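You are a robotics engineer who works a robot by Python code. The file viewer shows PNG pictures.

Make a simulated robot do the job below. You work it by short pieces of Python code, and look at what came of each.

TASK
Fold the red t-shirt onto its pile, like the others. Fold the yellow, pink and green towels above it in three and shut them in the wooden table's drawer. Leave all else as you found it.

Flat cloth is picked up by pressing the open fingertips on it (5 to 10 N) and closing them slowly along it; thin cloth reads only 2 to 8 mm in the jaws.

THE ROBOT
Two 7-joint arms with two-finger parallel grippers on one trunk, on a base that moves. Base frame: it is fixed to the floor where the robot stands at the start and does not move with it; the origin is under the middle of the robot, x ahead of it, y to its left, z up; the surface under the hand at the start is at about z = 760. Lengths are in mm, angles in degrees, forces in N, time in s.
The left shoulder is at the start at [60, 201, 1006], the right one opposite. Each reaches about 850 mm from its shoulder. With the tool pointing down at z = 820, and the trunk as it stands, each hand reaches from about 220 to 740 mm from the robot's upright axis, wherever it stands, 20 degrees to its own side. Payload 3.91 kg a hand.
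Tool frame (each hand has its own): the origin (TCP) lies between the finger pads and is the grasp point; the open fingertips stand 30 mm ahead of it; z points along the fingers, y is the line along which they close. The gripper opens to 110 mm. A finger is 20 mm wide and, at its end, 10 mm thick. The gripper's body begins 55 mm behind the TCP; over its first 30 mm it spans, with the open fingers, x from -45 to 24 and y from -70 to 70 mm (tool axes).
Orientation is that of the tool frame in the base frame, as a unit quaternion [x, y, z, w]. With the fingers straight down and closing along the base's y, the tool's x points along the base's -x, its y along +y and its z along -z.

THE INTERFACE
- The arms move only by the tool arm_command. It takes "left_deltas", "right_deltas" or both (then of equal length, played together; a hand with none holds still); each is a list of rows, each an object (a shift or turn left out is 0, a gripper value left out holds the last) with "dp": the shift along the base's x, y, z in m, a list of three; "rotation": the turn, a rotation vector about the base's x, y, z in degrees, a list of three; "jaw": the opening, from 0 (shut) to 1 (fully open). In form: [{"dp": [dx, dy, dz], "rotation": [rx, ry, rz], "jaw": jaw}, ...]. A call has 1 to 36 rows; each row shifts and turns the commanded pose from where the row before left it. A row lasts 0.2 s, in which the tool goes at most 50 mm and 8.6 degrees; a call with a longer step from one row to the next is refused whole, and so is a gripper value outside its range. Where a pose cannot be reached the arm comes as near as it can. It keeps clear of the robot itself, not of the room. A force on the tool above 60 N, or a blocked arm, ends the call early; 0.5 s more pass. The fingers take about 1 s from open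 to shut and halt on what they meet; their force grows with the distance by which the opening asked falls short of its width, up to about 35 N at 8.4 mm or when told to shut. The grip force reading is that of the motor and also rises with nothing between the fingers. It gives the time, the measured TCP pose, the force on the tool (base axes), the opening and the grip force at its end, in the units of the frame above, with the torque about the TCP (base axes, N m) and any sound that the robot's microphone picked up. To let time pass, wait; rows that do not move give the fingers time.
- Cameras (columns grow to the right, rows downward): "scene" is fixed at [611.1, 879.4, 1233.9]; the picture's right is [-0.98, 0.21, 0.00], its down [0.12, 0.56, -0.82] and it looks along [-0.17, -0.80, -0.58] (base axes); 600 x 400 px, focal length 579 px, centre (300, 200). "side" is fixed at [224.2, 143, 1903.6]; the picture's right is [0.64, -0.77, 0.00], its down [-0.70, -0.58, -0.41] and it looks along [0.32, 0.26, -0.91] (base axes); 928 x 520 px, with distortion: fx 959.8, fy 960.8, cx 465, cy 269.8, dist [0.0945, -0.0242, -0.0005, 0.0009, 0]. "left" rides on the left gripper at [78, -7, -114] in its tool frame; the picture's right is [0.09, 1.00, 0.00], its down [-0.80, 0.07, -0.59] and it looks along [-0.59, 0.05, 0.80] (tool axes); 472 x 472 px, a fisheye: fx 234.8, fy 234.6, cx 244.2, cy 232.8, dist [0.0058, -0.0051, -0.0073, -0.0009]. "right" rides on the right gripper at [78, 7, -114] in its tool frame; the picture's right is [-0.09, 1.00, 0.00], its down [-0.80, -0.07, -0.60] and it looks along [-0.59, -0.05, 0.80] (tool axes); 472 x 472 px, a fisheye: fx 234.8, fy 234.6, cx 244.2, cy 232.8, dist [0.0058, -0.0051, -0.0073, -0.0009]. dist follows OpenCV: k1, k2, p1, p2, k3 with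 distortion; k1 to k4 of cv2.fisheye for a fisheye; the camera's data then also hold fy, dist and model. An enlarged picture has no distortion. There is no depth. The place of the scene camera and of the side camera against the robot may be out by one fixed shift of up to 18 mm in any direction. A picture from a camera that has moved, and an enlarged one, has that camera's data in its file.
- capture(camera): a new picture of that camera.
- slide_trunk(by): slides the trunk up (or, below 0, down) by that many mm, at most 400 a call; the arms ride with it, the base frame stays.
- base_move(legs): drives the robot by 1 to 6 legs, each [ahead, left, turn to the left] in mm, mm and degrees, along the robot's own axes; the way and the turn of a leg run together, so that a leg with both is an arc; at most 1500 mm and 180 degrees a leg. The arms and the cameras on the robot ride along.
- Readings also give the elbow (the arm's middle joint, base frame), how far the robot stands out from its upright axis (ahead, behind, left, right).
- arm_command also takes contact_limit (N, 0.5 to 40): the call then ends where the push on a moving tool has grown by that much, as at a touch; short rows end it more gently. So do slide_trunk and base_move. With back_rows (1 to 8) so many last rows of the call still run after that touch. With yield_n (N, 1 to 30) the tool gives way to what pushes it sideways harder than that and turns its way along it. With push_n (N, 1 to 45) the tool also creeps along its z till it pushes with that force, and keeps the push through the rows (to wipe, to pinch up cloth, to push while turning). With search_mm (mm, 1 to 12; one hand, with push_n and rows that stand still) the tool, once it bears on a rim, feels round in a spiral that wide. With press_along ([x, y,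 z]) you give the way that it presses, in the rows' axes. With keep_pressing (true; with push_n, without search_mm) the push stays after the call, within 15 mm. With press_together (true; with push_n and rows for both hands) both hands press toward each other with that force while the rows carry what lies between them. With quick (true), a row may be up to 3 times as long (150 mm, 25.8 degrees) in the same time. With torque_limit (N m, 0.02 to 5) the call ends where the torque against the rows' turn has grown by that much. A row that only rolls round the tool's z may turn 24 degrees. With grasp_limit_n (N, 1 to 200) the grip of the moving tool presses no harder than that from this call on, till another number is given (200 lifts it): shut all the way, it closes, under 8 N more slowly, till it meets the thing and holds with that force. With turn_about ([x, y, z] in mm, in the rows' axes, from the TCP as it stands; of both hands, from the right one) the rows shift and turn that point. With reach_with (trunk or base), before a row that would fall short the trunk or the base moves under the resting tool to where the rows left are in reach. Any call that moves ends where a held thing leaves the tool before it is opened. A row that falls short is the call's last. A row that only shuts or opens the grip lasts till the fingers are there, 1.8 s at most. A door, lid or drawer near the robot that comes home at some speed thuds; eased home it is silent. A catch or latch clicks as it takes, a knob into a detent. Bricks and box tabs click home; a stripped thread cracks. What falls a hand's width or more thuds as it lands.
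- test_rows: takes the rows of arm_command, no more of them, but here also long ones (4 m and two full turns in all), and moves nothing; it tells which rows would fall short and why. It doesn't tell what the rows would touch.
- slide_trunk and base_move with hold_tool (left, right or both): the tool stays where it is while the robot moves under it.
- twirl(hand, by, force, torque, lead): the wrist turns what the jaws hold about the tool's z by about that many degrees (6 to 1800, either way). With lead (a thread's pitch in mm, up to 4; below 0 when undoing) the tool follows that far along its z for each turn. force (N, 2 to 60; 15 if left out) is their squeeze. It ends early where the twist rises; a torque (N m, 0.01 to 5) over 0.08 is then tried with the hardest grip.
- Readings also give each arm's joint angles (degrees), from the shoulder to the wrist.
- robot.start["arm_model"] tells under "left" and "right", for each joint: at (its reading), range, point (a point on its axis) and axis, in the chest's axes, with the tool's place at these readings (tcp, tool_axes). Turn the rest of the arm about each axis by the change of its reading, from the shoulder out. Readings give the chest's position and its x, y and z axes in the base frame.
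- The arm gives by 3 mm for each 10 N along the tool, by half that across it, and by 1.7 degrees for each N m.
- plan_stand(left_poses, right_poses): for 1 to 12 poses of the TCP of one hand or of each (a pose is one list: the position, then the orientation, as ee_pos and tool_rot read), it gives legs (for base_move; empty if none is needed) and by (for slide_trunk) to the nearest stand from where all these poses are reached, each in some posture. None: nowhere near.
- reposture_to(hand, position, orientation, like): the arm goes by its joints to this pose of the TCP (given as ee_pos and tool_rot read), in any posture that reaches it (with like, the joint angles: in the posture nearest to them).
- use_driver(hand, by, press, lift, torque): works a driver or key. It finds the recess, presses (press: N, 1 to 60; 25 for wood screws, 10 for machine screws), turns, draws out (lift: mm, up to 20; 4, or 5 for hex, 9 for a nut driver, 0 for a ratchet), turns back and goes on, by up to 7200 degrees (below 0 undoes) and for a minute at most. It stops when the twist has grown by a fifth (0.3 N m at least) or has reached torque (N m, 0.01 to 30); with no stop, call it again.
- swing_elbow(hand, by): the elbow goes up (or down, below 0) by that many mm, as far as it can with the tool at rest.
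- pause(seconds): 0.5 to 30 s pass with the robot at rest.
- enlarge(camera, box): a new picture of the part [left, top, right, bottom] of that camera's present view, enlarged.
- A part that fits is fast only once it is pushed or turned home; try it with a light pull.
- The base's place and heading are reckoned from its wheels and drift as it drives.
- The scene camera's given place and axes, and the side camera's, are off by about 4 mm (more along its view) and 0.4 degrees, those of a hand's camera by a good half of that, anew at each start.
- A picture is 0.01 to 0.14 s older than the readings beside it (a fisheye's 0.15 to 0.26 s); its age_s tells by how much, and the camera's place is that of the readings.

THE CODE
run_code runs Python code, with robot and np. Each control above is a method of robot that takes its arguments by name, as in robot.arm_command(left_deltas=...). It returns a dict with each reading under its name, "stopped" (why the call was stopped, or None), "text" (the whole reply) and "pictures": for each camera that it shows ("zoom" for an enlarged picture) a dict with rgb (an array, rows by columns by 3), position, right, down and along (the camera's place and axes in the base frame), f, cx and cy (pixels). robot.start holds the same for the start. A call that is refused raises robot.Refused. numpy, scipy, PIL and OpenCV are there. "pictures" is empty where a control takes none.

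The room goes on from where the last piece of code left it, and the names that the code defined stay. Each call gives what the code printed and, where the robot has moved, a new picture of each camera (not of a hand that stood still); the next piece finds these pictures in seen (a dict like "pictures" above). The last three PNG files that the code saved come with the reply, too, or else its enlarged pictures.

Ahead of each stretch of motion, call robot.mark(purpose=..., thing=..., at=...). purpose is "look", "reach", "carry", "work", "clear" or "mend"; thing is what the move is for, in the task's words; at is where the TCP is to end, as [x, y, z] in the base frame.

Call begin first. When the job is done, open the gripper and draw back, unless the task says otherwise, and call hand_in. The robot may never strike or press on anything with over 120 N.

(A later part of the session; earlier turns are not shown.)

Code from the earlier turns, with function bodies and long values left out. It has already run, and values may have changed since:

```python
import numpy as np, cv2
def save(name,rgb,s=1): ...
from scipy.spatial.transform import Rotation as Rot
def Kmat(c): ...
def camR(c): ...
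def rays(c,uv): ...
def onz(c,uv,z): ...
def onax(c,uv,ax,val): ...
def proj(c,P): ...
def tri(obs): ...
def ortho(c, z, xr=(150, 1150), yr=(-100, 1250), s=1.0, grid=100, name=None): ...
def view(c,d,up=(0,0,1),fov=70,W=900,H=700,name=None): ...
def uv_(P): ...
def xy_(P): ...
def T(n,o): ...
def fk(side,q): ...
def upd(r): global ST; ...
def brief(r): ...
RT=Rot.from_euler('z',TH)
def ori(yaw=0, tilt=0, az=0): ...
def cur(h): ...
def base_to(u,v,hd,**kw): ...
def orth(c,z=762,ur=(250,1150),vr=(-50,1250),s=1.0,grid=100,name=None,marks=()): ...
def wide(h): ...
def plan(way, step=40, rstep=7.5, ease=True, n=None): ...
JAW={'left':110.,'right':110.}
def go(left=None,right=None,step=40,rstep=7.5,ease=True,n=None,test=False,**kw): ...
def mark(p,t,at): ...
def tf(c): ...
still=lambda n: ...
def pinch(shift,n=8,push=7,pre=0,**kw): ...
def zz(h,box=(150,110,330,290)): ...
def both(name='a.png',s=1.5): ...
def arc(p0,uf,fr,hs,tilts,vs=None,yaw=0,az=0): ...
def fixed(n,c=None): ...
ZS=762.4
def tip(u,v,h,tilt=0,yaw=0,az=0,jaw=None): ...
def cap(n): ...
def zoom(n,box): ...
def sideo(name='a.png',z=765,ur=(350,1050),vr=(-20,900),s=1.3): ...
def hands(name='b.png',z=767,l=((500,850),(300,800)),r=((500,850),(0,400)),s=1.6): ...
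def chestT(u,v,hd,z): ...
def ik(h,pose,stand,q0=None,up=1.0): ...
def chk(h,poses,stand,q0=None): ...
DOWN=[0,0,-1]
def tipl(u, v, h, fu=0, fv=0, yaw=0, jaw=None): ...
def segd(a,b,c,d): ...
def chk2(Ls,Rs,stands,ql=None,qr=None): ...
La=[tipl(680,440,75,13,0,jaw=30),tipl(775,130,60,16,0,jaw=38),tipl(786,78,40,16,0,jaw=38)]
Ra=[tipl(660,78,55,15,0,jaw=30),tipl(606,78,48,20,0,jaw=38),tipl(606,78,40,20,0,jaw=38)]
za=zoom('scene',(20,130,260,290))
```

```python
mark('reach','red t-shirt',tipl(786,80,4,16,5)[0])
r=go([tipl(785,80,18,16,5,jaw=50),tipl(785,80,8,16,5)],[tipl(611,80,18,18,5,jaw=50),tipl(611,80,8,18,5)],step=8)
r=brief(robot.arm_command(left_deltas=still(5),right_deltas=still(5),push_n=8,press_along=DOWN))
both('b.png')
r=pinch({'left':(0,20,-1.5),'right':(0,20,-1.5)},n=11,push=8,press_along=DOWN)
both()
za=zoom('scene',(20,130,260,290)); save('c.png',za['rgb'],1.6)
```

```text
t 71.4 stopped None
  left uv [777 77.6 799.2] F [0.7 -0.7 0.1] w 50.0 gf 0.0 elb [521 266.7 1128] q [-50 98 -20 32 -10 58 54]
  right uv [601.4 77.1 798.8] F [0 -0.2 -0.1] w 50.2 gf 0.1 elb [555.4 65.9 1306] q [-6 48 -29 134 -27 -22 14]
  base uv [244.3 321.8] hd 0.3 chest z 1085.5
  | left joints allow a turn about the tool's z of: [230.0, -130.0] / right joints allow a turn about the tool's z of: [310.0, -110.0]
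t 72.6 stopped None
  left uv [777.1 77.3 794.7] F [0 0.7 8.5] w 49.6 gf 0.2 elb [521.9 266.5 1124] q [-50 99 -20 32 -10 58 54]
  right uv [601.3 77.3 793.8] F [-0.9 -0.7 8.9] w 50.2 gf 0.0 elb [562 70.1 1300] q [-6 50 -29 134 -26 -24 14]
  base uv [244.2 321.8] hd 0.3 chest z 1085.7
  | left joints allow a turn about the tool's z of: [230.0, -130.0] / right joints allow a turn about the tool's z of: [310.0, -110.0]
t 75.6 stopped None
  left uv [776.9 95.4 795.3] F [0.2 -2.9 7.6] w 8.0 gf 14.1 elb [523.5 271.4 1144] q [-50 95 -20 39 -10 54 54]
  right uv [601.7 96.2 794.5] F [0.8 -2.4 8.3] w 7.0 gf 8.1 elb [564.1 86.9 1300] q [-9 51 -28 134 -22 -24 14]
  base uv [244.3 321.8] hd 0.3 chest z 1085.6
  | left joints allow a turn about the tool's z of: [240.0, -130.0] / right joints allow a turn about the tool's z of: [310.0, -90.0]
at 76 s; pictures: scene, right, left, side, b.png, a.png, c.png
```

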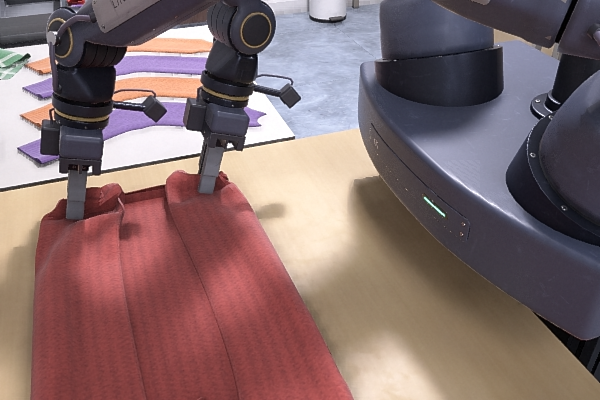

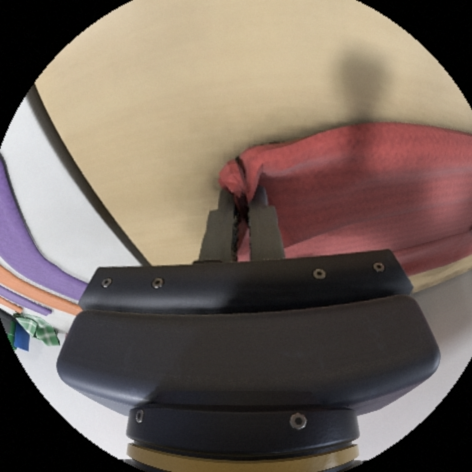

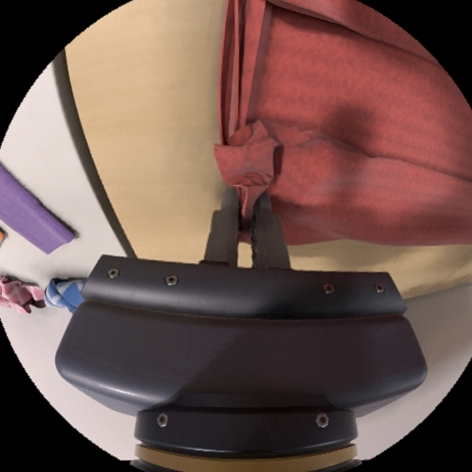

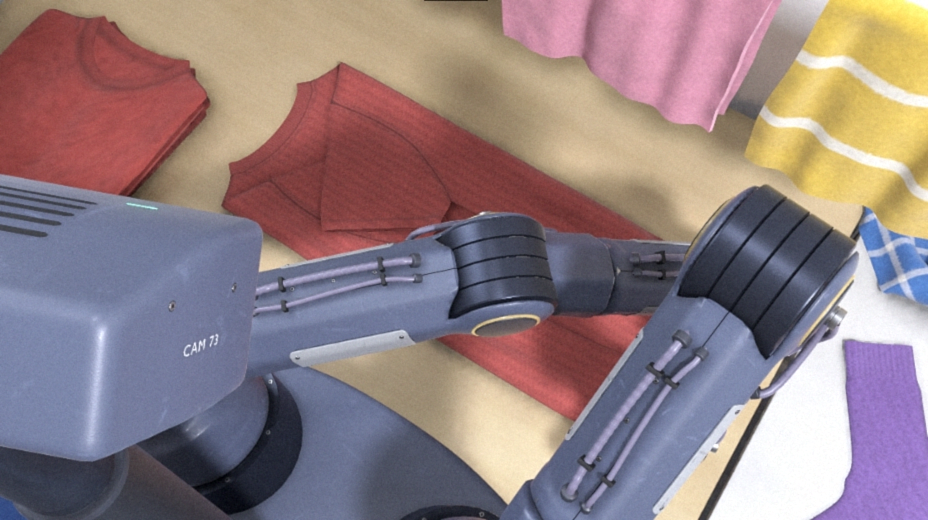

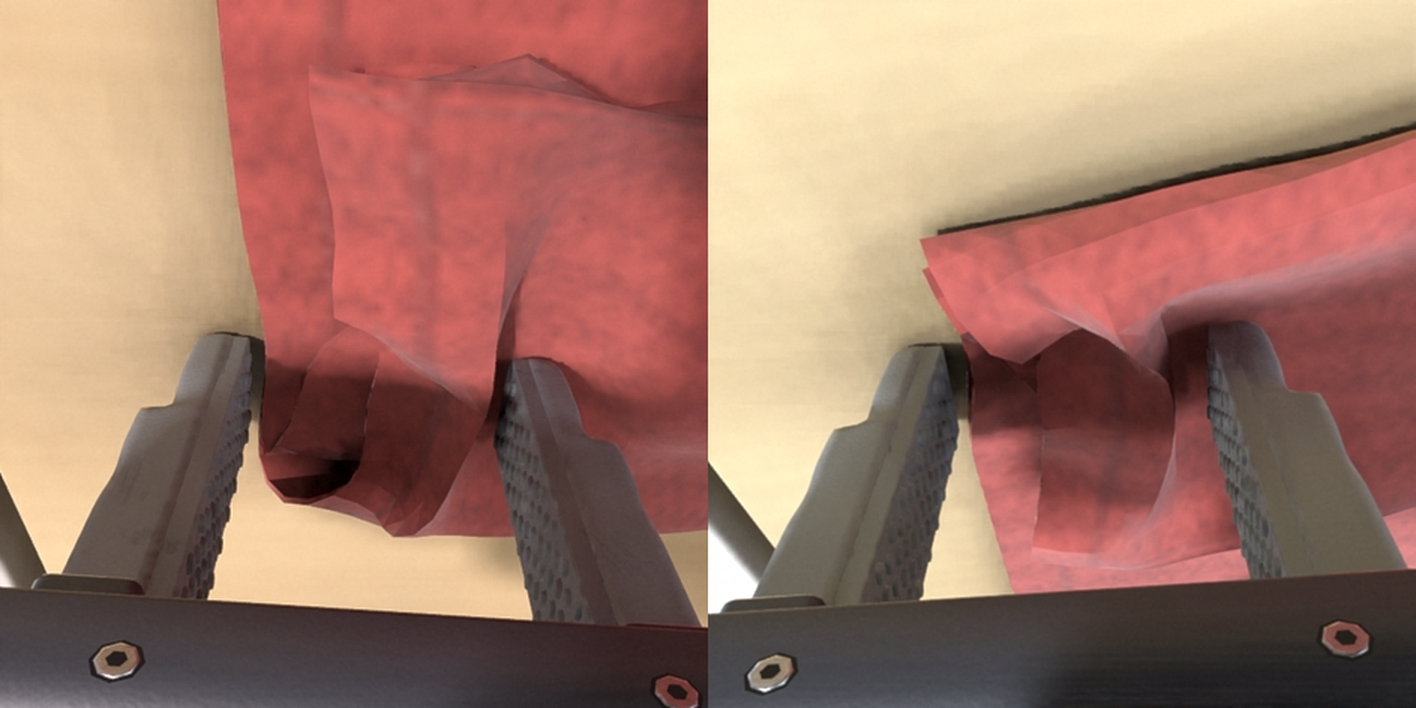

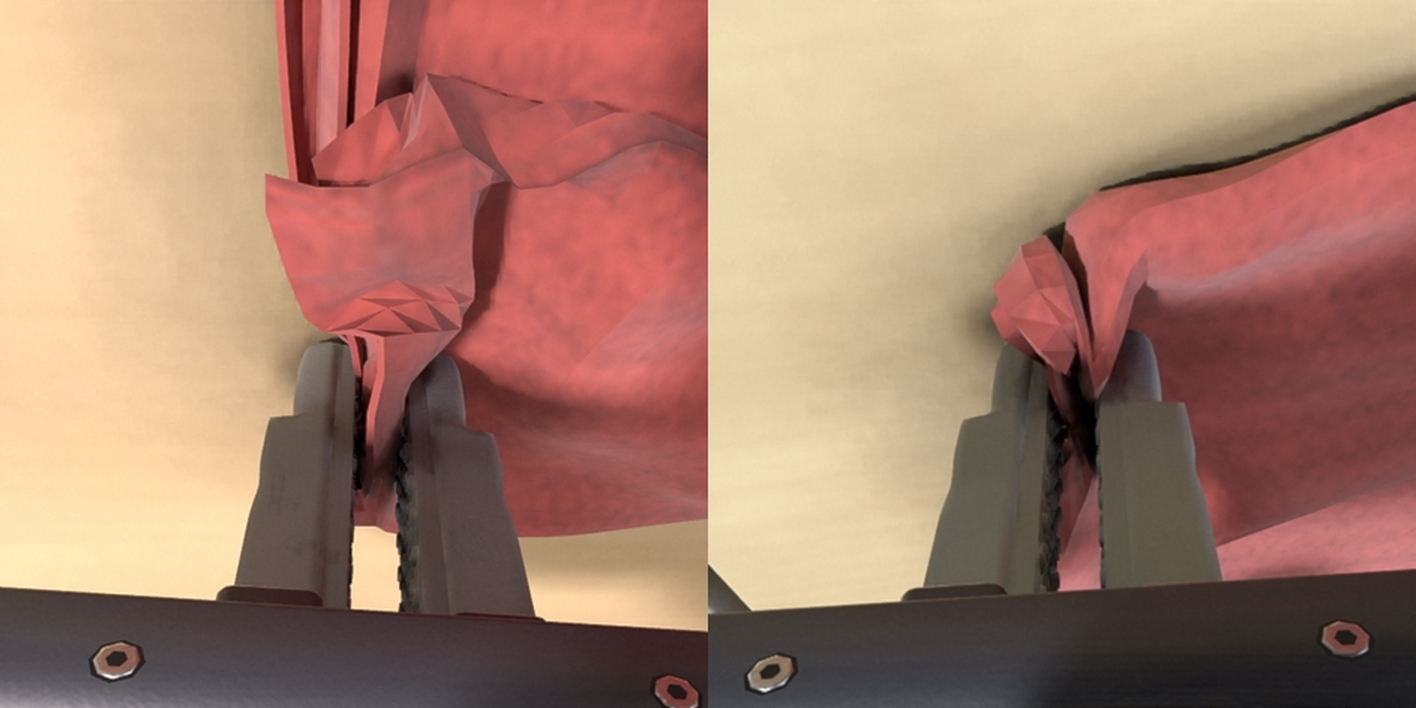

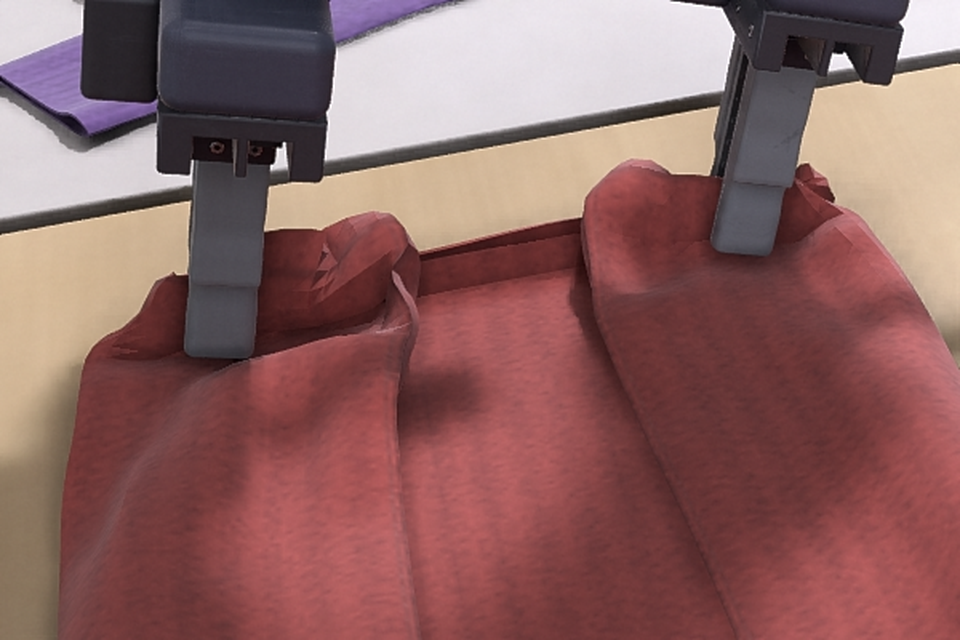

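```python
Lf=[tipl(785,130,38,20,0),tipl(785,235,135,28,-10),tipl(785,383,260,35,-20),tipl(785,513,132,28,-20),tipl(785,612,34,22,-20)]
Rf=[tipl(611,130,38,18,3),tipl(611,235,135,20,3),tipl(611,383,260,20,10),tipl(611,513,132,17,12),tipl(611,612,34,14,12)]
chk2(Lf,Rf,(244,322,0,1085))
go(Lf,Rf,step=28,test=True)
```

```text
err 0 0 gap 115 (np.int64(1), np.int64(1)) Lelb [513 289 1209] Lwr [705 130 1021] Relb [529 128 1335] Rwr [538 118 1024] qL [-51 84 -21 59 -11 39 54] qR [-22 47 -31 136 -15 -17 16]
err 0 0 gap 128 (np.int64(1), np.int64(1)) Lelb [487 376 1328] Lwr [675 271 1102] Relb [400 193 1400] Rwr [531 223 1118] qL [-50 58 -25 93 -14 15 50] qR [-61 37 -41 134 -6 5 31]
err 0 0 gap 132 (np.int64(2), np.int64(2)) Lelb [430 557 1397] Lwr [650 449 1203] Relb [329 184 1416] Rwr [531 345 1240] qL [-30 26 -16 110 -16 12 33] qR [-81 31 -40 114 -2 34 47]
err 0 0 gap 150 (np.int64(2), np.int64(2)) Lelb [489 676 1322] Lwr [675 584 1089] Relb [387 321 1343] Rwr [542 466 1114] qL [19 36 13 109 -19 9 8] qR [-73 59 -25 99 8 23 52]
err 0 0 gap 161 (np.int64(2), np.int64(2)) Lelb [499 754 1233] Lwr [697 687 1001] Relb [412 398 1242] Rwr [554 565 1019] qL [40 50 22 96 -21 18 -10] qR [-71 81 -21 75 11 27 56]
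27 rows: every row is in reach
at 76 s; pictures: scene, side
```

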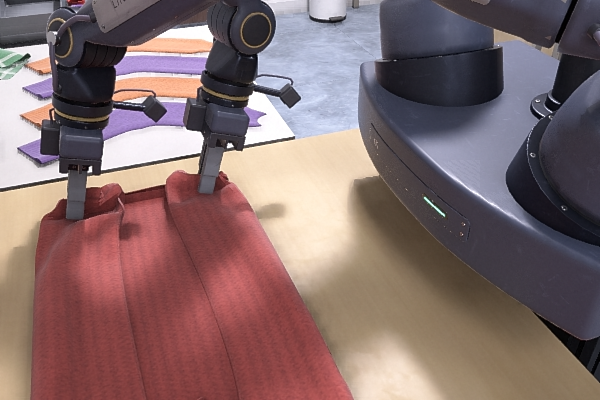

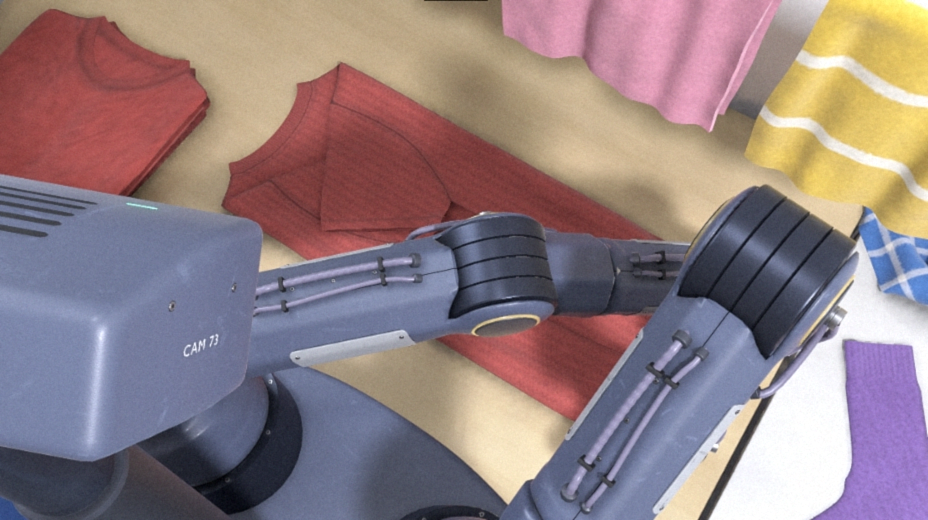

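```python
mark('work','red t-shirt',Lf[-1][0])
r=go(Lf,Rf,step=28)
sideo(ur=(450,950),vr=(200,900),s=1.7,z=772)
hands(l=((560,900),(330,800)),r=((480,820),(330,800)),z=772,s=1.6)
```

```text
t 82.2 stopped None
  left uv [774 623.5 818.3] F [0.4 -0.5 0.6] w 7.0 gf 11.0 elb [504.6 750.4 1237] q [39 49 20 97 -18 16 -12]
  right uv [604.1 607.3 823] F [0.4 -0.4 -0.2] w 6.0 gf 4.0 elb [399.2 405.8 1239] q [-74 82 -25 76 21 27 49]
  base uv [244.3 321.8] hd 0.3 chest z 1085.5
  | left joints allow a turn about the tool's z of: [200.0, -250.0] / right joints allow a turn about the tool's z of: [110.0, -280.0]
at 83 s; pictures: scene, right, left, side, a.png, b.png
```

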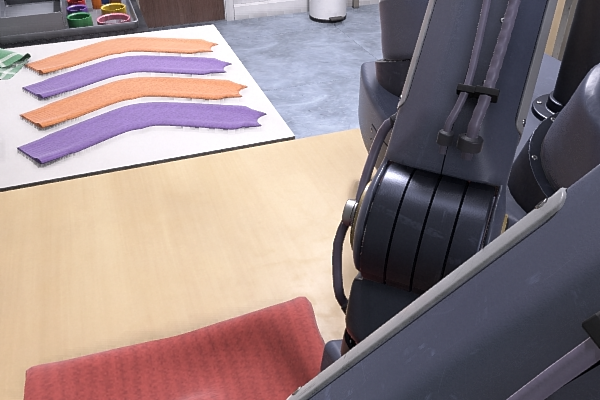

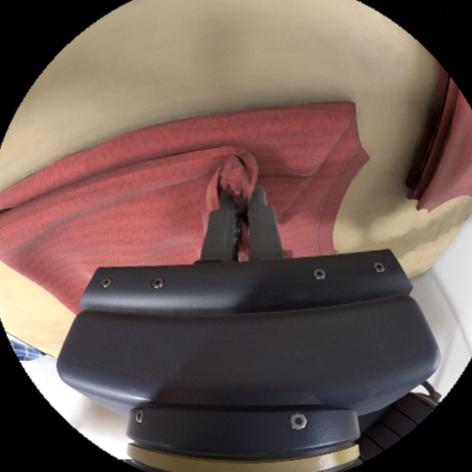

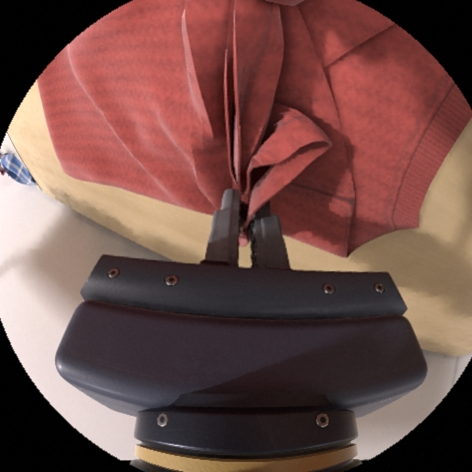

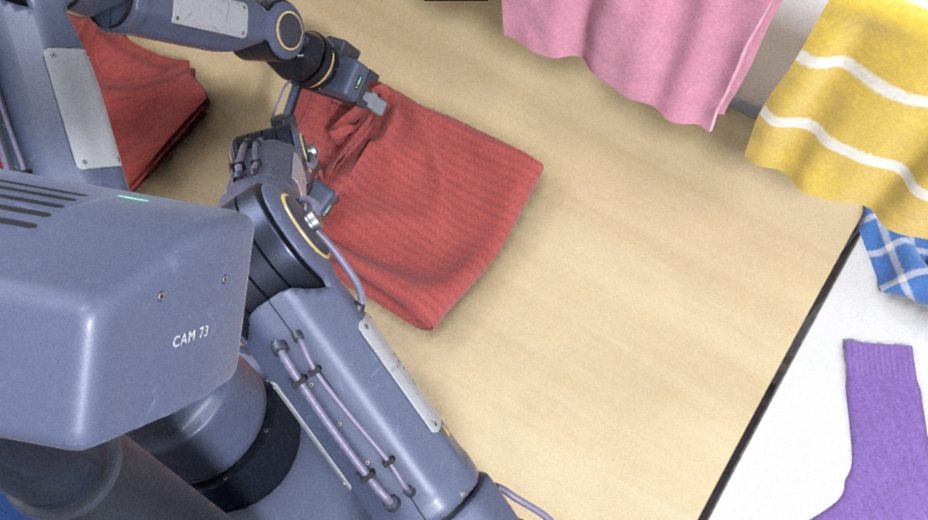

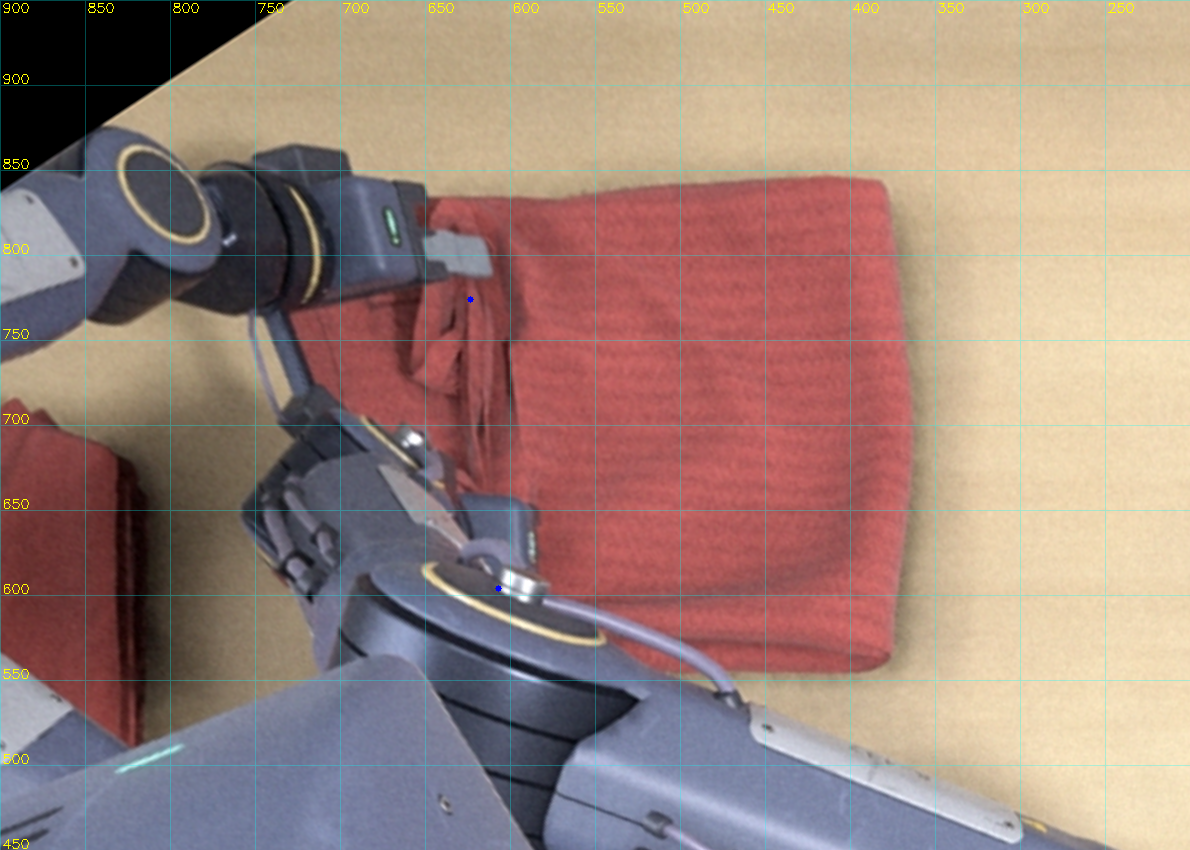

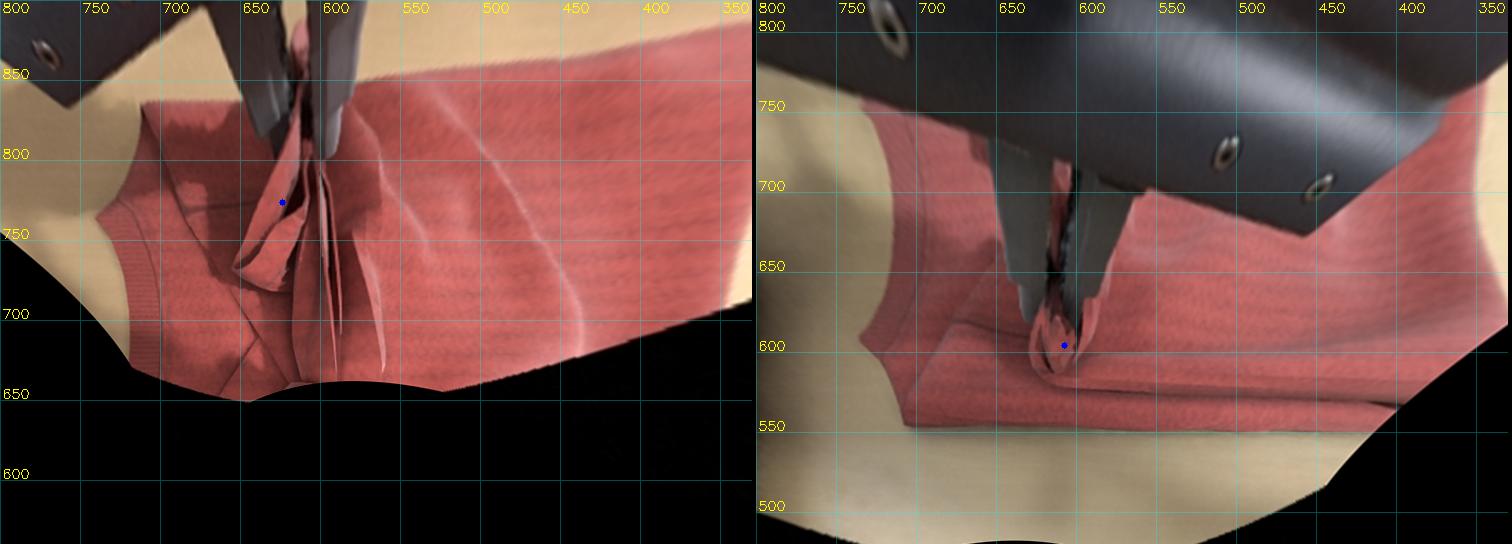

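```python
mark('work','red t-shirt',tipl(785,644,27,22,-20)[0])
r=go([tipl(785,644,28,22,-20)],[tipl(609,644,28,14,8)],step=14)
mark('clear','red t-shirt',tipl(785,700,40,22,-20)[0])
r=brief(robot.arm_command(left_deltas=[{'jaw':30/110}],right_deltas=[{'jaw':30/110}])); JAW.update(left=30.,right=30.)
both('c.png')
r=go([tipl(785,675,23,22,-18),tipl(785,712,23,22,-15),tipl(785,722,55,22,-10)],[tipl(609,675,23,14,8),tipl(609,712,23,14,12),tipl(609,718,55,14,18)],step=16)
sideo(ur=(450,950),vr=(200,900),s=1.7,z=772)
hands(l=((560,900),(450,850)),r=((480,820),(450,850)),z=772,s=1.8)
```

```text
t 83.8 stopped None
  left uv [773.9 653.1 815.9] F [0.2 -0.6 0.7] w 7.0 gf 10.7 elb [490.7 768.2 1226] q [45 50 23 94 -18 20 -17]
  right uv [602.2 639.8 819] F [0.6 -0.4 -0.1] w 6.0 gf 4.2 elb [385.4 424.6 1207] q [-76 88 -29 64 20 37 55]
  base uv [244.3 321.8] hd 0.3 chest z 1085.5
  | left joints allow a turn about the tool's z of: [190.0, -230.0] / right joints allow a turn about the tool's z of: [60.0, -270.0]
t 84.8 stopped None
  left uv [773.7 653.6 815.9] F [0.7 -0.6 0.6] w 30.0 gf 0.0 elb [489.7 768.4 1225] q [45 50 23 94 -18 20 -17]
  right uv [601.6 640.1 819] F [-0.1 0 -0.2] w 29.8 gf 0.0 elb [385.4 424.6 1207] q [-76 88 -29 64 20 38 55]
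  base uv [244.4 321.9] hd 0.3 chest z 1085.5
  | left joints allow a turn about the tool's z of: [190.0, -230.0] / right joints allow a turn about the tool's z of: [60.0, -270.0]
t 88.1 stopped None
  left uv [773.6 727 844.9] F [0.9 -0.5 0.6] w 30.0 gf 0.2 elb [473.7 761.3 1254] q [45 45 19 90 -23 24 -16]
  right uv [601.7 707.6 844.3] F [0.2 -0.2 -0.1] w 30.0 gf 0.0 elb [392.9 427.7 1194] q [-75 91 -27 53 21 37 58]
  base uv [244.3 321.8] hd 0.3 chest z 1085.4
  | left joints allow a turn about the tool's z of: [190.0, -190.0] / right joints allow a turn about the tool's z of: [70.0, -270.0]
at 88 s; pictures: scene, right, left, side, c.png, a.png, b.png
```

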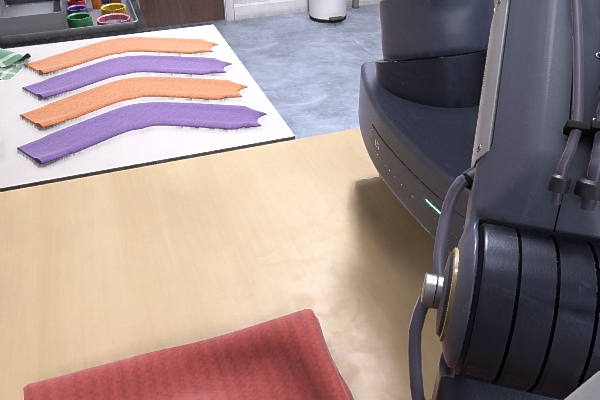

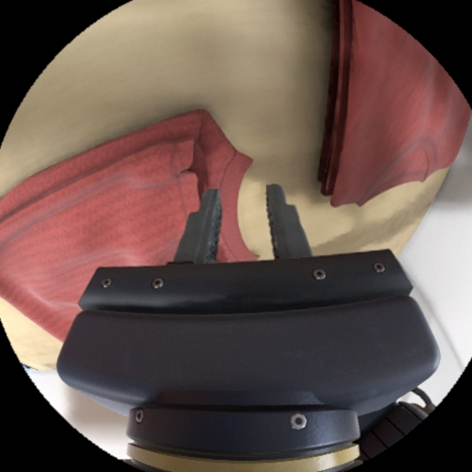

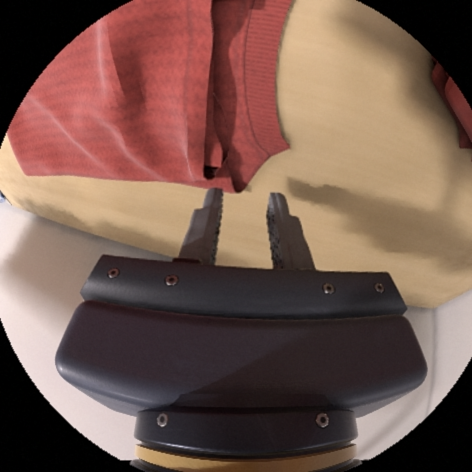

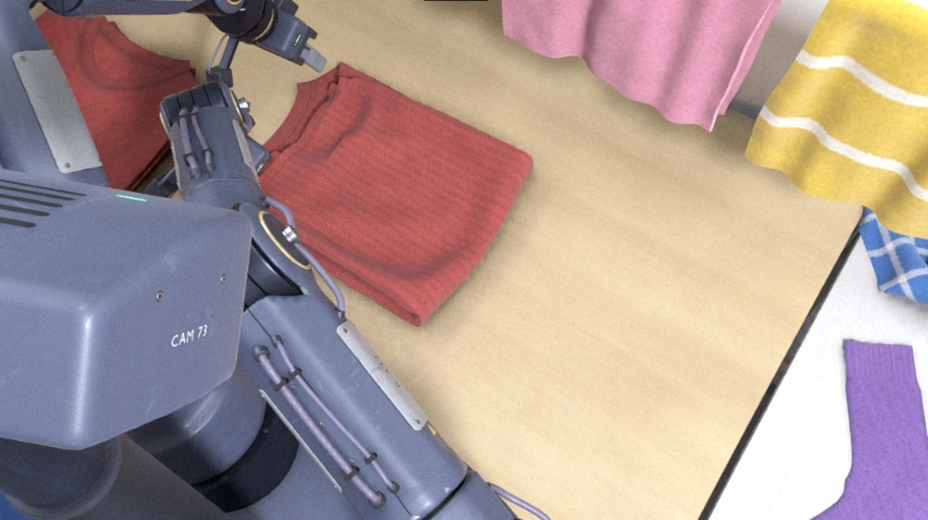

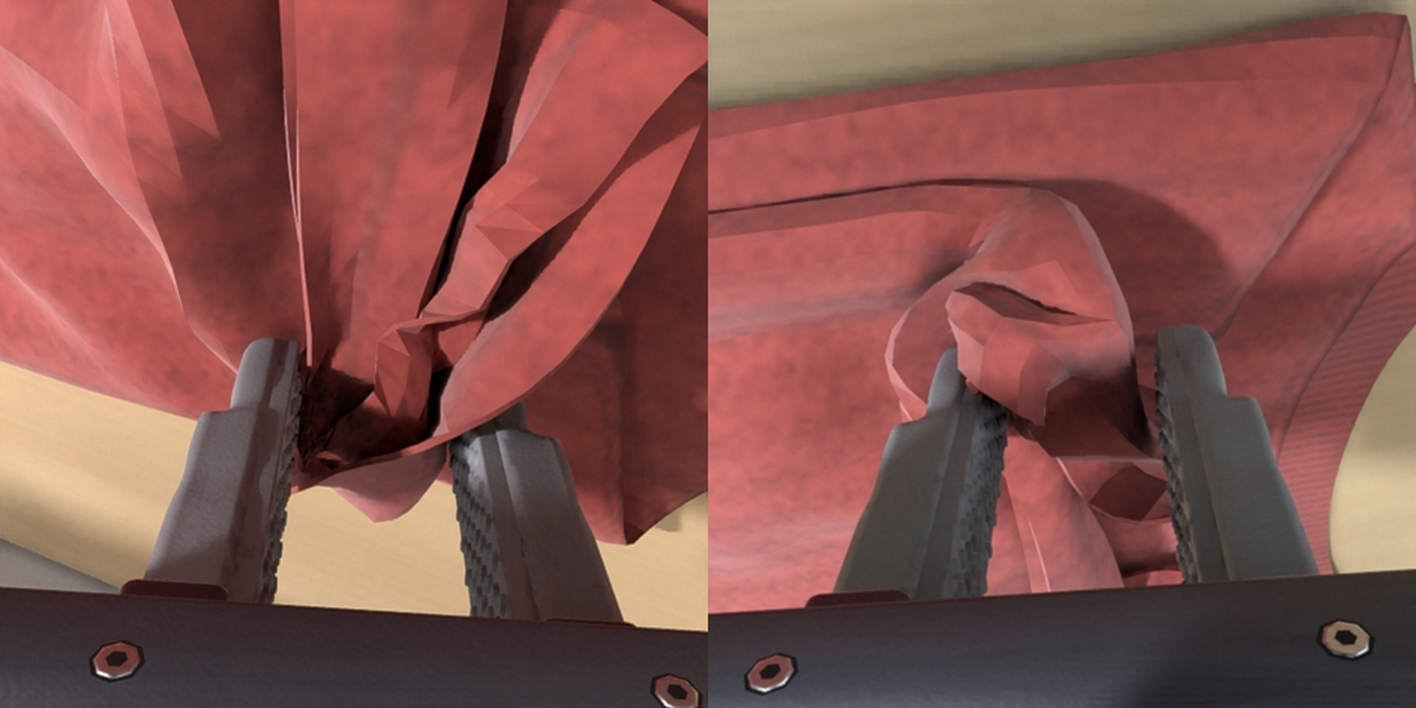

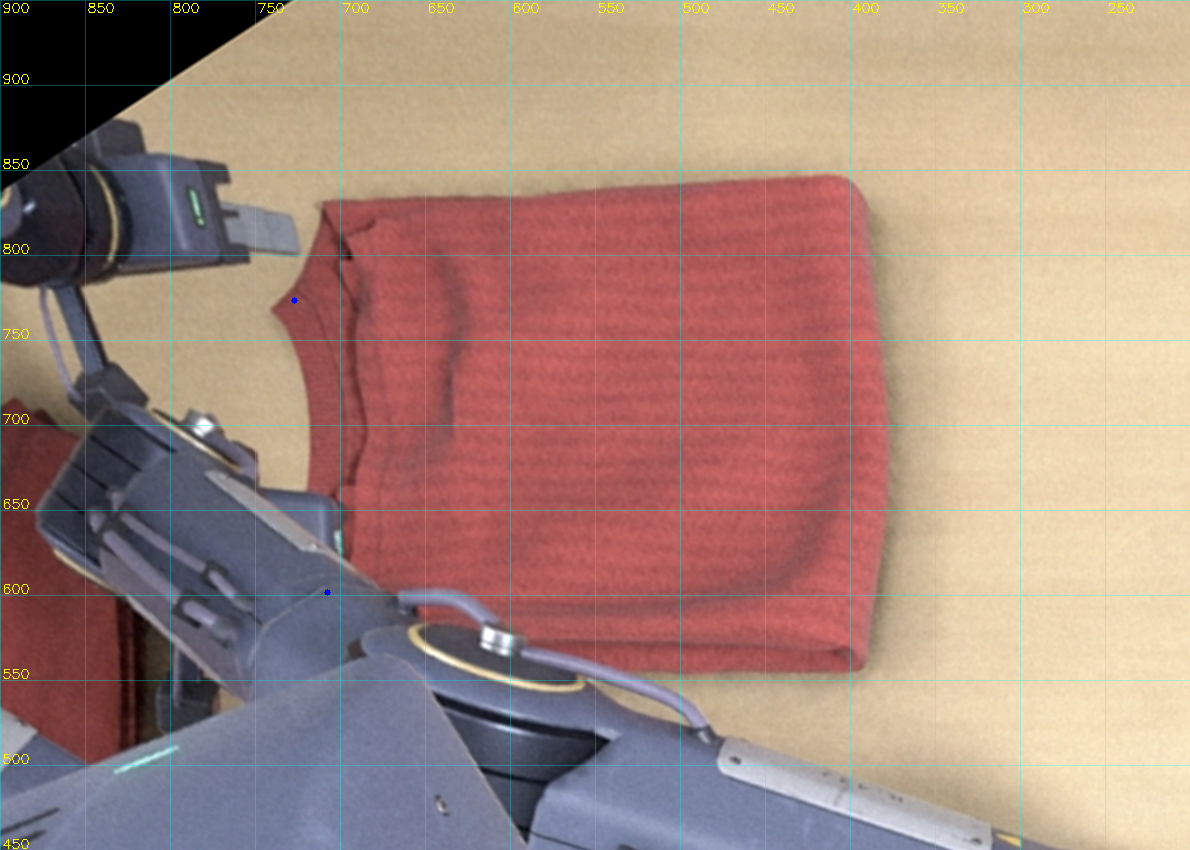

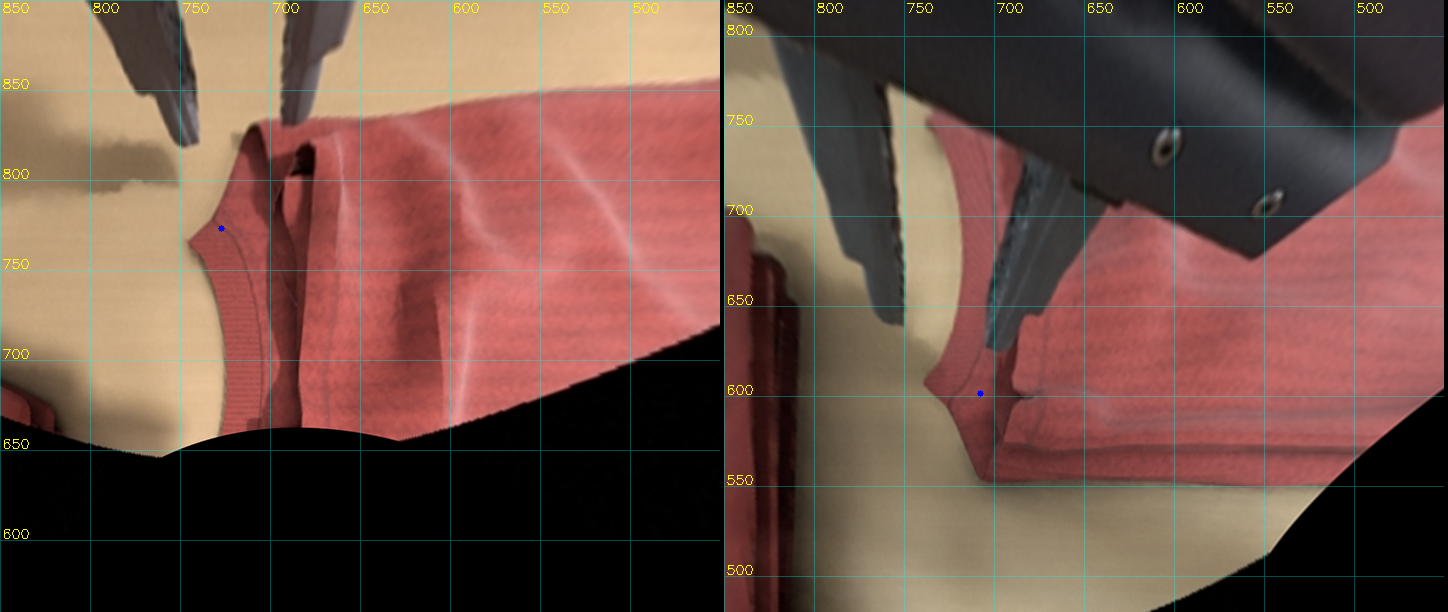

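```python
def tq(u,v,h,yaw=0,fu=0,fv=0,jaw=None):
    R=RT*Rot.from_euler('z',yaw,degrees=True)*Rot.from_euler('x',fv,degrees=True)*RT.inv()*ori(0,fu,0); d=uv_(R.apply([0,0,1.]))
    return (np.array([u,v,ZS+h])-30*d,R,jaw)
def pair(u,v,h,yaw,sep,l,r_,jaw=None):
    e=np.array([np.cos(np.radians(yaw)),np.sin(np.radians(yaw))])*sep/2
    return tq(u+e[0],v+e[1],h,yaw,*l,jaw=jaw),tq(u-e[0],v-e[1],h,yaw,*r_,jaw=jaw)
def seq(ps): return [p[0] for p in ps],[p[1] for p in ps]
SEP=184
pick=[pair(697,560,70,0,SEP,(18,0),(14,8),56),pair(697,404,50,0,SEP,(18,6),(16,8),56),pair(697,404,8,0,SEP,(18,8),(16,8),56)]
lift=[pair(697,425,8,0,SEP,(18,8),(16,8)),pair(685,520,130,4,SEP,(24,-10),(16,8)),pair(655,560,270,10,SEP,(30,-25),(18,5)),pair(640,520,385,15,SEP,(32,-35),(20,0))]
ql,qr=chk2(*seq(pick+lift),(244,322,0,1085))
def turned(p,a,c=(244,322)):
    Rz=Rot.from_euler('z',a,degrees=True); q=Rz.apply(p[0]-np.array([*c,0]))+np.array([*c,0]); return (q,RT*Rz*RT.inv()*p[1],p[2])
aft=tuple(turned(p,45) for p in lift[-1]); print(aft[0][0],aft[1][0])
lay=[aft,pair(580,860,385,76,SEP,(32,-48),(26,-20)),pair(730,952,375,90,SEP,(34,-58),(32,-38)),pair(715,952,345,90,SEP,(34,-58),(32,-38)),pair(545,952,195,90,SEP,(28,-45),(28,-25)),pair(375,952,45,90,SEP,(22,-30),(25,-15))]
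chk2(*seq(lay),(244,322,45,1085),ql,qr);
```

```text
err 0 0 gap 113 (np.int64(0), np.int64(1)) Lelb [543 588 1314] Lwr [716 560 1056] Relb [385 382 1281] Rwr [548 528 1058] qL [-4 46 -14 100 -28 17 18] qR [-75 74 -27 85 18 29 49]
err 0 0 gap 114 (np.int64(0), np.int64(1)) Lelb [549 423 1294] Lwr [716 381 1035] Relb [436 316 1325] Rwr [540 373 1036] qL [-34 61 -25 95 -24 20 41] qR [-63 62 -24 115 11 5 40]
err 0 0 gap 84 (np.int64(0), np.int64(1)) Lelb [562 397 1262] Lwr [716 373 992] Relb [459 335 1293] Rwr [540 373 994] qL [-34 69 -28 92 -24 17 43] qR [-60 69 -21 113 11 -1 40]
err 0 0 gap 83 (np.int64(0), np.int64(1)) Lelb [566 410 1265] Lwr [716 394 992] Relb [448 347 1289] Rwr [540 394 994] qL [-32 67 -28 94 -25 15 42] qR [-63 71 -22 110 12 2 41]
err 0 0 gap 146 (np.int64(1), np.int64(1)) Lelb [494 612 1349] Lwr [679 557 1104] Relb [372 330 1340] Rwr [531 478 1116] qL [-2 35 -8 109 -24 12 21] qR [-76 60 -27 98 10 27 47]
err 0 0 gap 137 (np.int64(1), np.int64(2)) Lelb [358 652 1393] Lwr [615 640 1217] Relb [322 285 1379] Rwr [496 512 1255] qL [17 10 6 113 12 24 -10] qR [-86 50 -31 88 4 50 49]
err 0 0 gap 146 (np.int64(1), np.int64(2)) Lelb [282 633 1404] Lwr [579 622 1311] Relb [300 219 1408] Rwr [474 475 1368] qL [14 -4 10 111 13 34 6] qR [-91 37 -35 83 -4 68 44]
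[409.4 815.2 1168.2] [332.9 653.5 1175.6]
err 0 0 gap 146 (np.int64(1), np.int64(2)) Lelb [51 568 1404] Lwr [269 771 1311] Relb [356 289 1408] Rwr [298 593 1368] qL [14 -4 10 111 13 34 6] qR [-91 37 -35 83 -4 68 44]
err 0 0 gap 157 (np.int64(2), np.int64(2)) Lelb [193 680 1371] Lwr [428 864 1281] Relb [410 383 1381] Rwr [463 688 1346] qL [-5 28 -4 80 10 21 30] qR [-65 46 -34 69 -15 60 7]
err 0 0 gap 155 (np.int64(2), np.int64(2)) Lelb [340 700 1280] Lwr [565 913 1241] Relb [491 448 1327] Rwr [607 735 1294] qL [-14 57 -22 42 11 19 56] qR [-43 56 -29 52 -20 41 -20]
err 0 0 gap 155 (np.int64(2), np.int64(2)) Lelb [327 708 1285] Lwr [550 913 1211] Relb [479 452 1326] Rwr [592 735 1264] qL [-11 55 -18 50 11 13 53] qR [-46 57 -31 58 -21 36 -16]
err 0 0 gap 168 (np.int64(2), np.int64(2)) Lelb [201 772 1284] Lwr [398 934 1104] Relb [397 483 1296] Rwr [457 750 1145] qL [17 45 7 80 -1 4 34] qR [-58 68 -31 70 -15 31 3]
err 0 0 gap 179 (np.int64(2), np.int64(2)) Lelb [119 810 1229] Lwr [266 956 996] Relb [319 516 1207] Rwr [320 761 1013] qL [41 51 14 86 -10 6 19] qR [-67 87 -26 62 -7 29 19]
at 88 s; pictures: none, as the robot has not moved
```

```python
pick=[pair(698,560,72,0,SEP,(17,-4),(15,12),44),pair(698,404,52,0,SEP,(17,5),(16,8),56),pair(698,404,8,0,SEP,(17,7),(16,8),56)]
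go(*seq(pick+lift),step=60,test=True)
mark('reach','red t-shirt',pick[1][0][0])
r=go(*seq(pick[:2]))
hands(l=((680,900),(300,560)),r=((500,720),(300,560)),z=772,s=2.6)
```

```text
23 rows: every row is in reach
t 91.3 stopped None
  left uv [781.4 400.4 843.7] F [0.8 -0.8 0.4] w 55.2 gf 0.1 elb [553.4 438 1298] q [-32 60 -22 95 -28 22 43]
  right uv [599 400.9 844.5] F [0 0.1 -0.1] w 55.0 gf 0.0 elb [434.4 315.7 1328] q [-64 62 -24 115 16 4 34]
  base uv [244.3 321.8] hd 0.3 chest z 1084.9
  | left joints allow a turn about the tool's z of: [240.0, -70.0] / right joints allow a turn about the tool's z of: [190.0, -290.0]
at 91 s; pictures: scene, right, left, side, b.png
```

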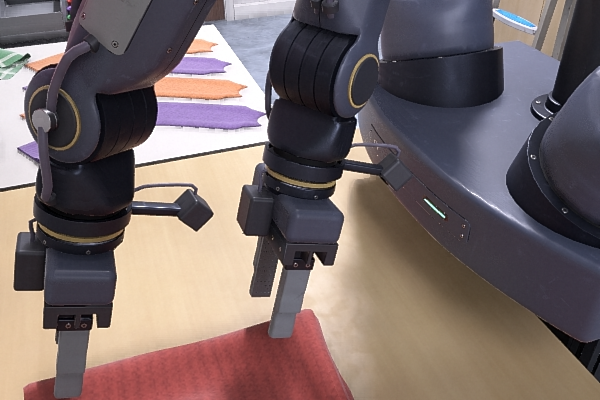

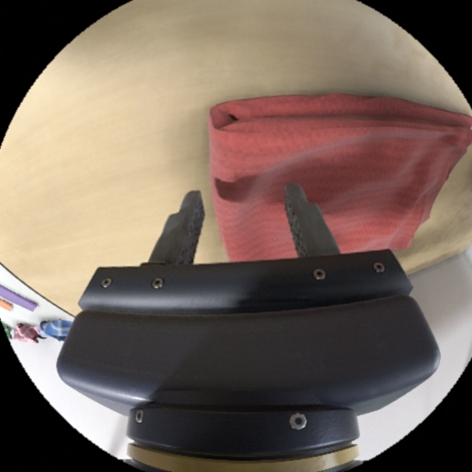

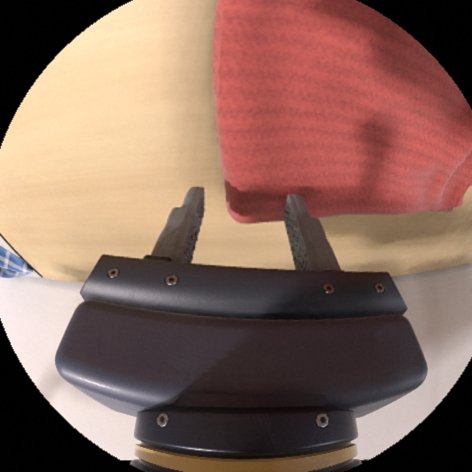

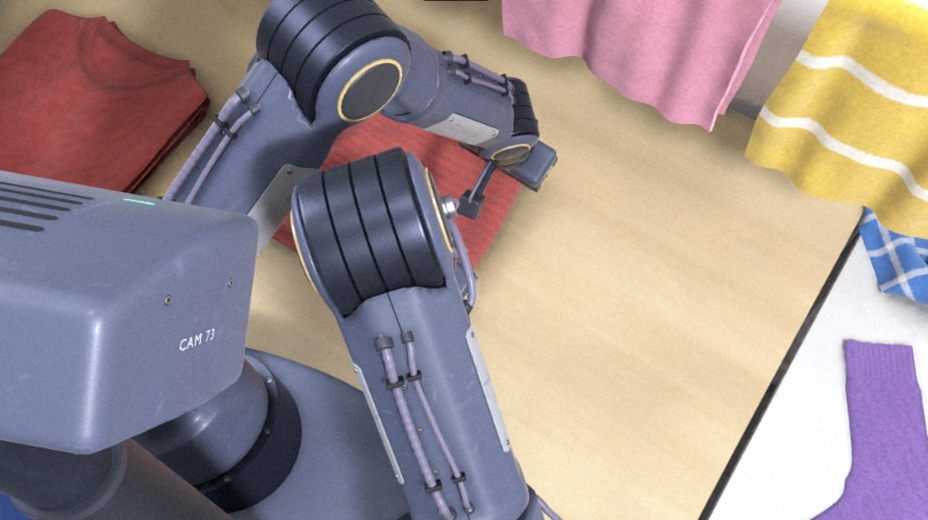

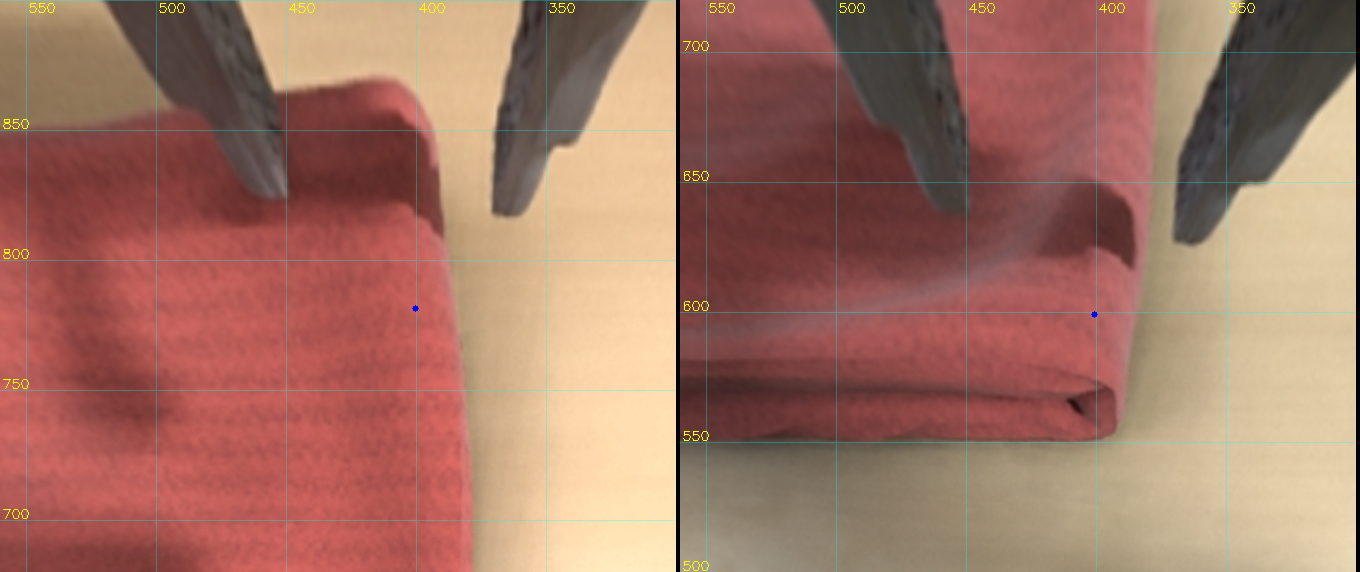

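```python
mark('reach','red t-shirt',pick[2][0][0])
r=go(*seq([pair(698,404,34,0,SEP,(17,7),(16,8),50),pair(698,404,12,0,SEP,(17,8),(16,8),50)]),step=12)
r=brief(robot.arm_command(left_deltas=still(5),right_deltas=still(5),push_n=8,press_along=DOWN))
both('b.png')
r=pinch({'left':(0,17,-1),'right':(0,17,-1)},n=10,push=8,press_along=DOWN)
both()
za=zoom('scene',(0,250,380,400)); save('c.png',za['rgb'],1.6)
```

```text
t 93.3 stopped None
  left uv [781.2 400.5 802.4] F [0.8 -0.8 0.6] w 50.0 gf 0.0 elb [565.9 409.2 1266.9] q [-33 67 -25 93 -28 18 46]
  right uv [596.3 399.5 802.8] F [0.2 0.2 -0.1] w 50.0 gf 0.2 elb [456.8 334.1 1298] q [-61 68 -21 114 16 -1 34]
  base uv [244.3 321.8] hd 0.3 chest z 1084.9
  | left joints allow a turn about the tool's z of: [250.0, -10.0] / right joints allow a turn about the tool's z of: [220.0, -180.0]
t 94.6 stopped None
  left uv [781.3 399.7 796.5] F [-0.1 -1.4 7.6] w 50.2 gf 0.3 elb [568.6 406.8 1262] q [-32 68 -25 92 -28 19 46]
  right uv [596.4 399.8 795.8] F [-1.2 -0.3 8.4] w 49.8 gf 0.0 elb [461.1 336.6 1292] q [-60 69 -21 114 17 -2 34]
  base uv [244.2 321.8] hd 0.3 chest z 1085.2
  | left joints allow a turn about the tool's z of: [250.0, 0.0] / right joints allow a turn about the tool's z of: [250.0, -20.0]
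t 97.3 stopped None
  left uv [780.9 415.6 798.2] F [-0.1 -3.2 7.9] w 8.6 gf 19.3 elb [569.8 415.8 1265] q [-31 67 -26 94 -29 17 45]
  right uv [596.5 415.5 797.2] F [1.1 -2.7 8] w 8.0 gf 30.7 elb [450.2 346 1289] q [-63 70 -21 111 18 0 36]
  base uv [244.3 321.8] hd 0.3 chest z 1085.0
  | left joints allow a turn about the tool's z of: [250.0, 0.0] / right joints allow a turn about the tool's z of: [90.0, -220.0]
at 98 s; pictures: scene, right, left, side, b.png, a.png, c.png
```

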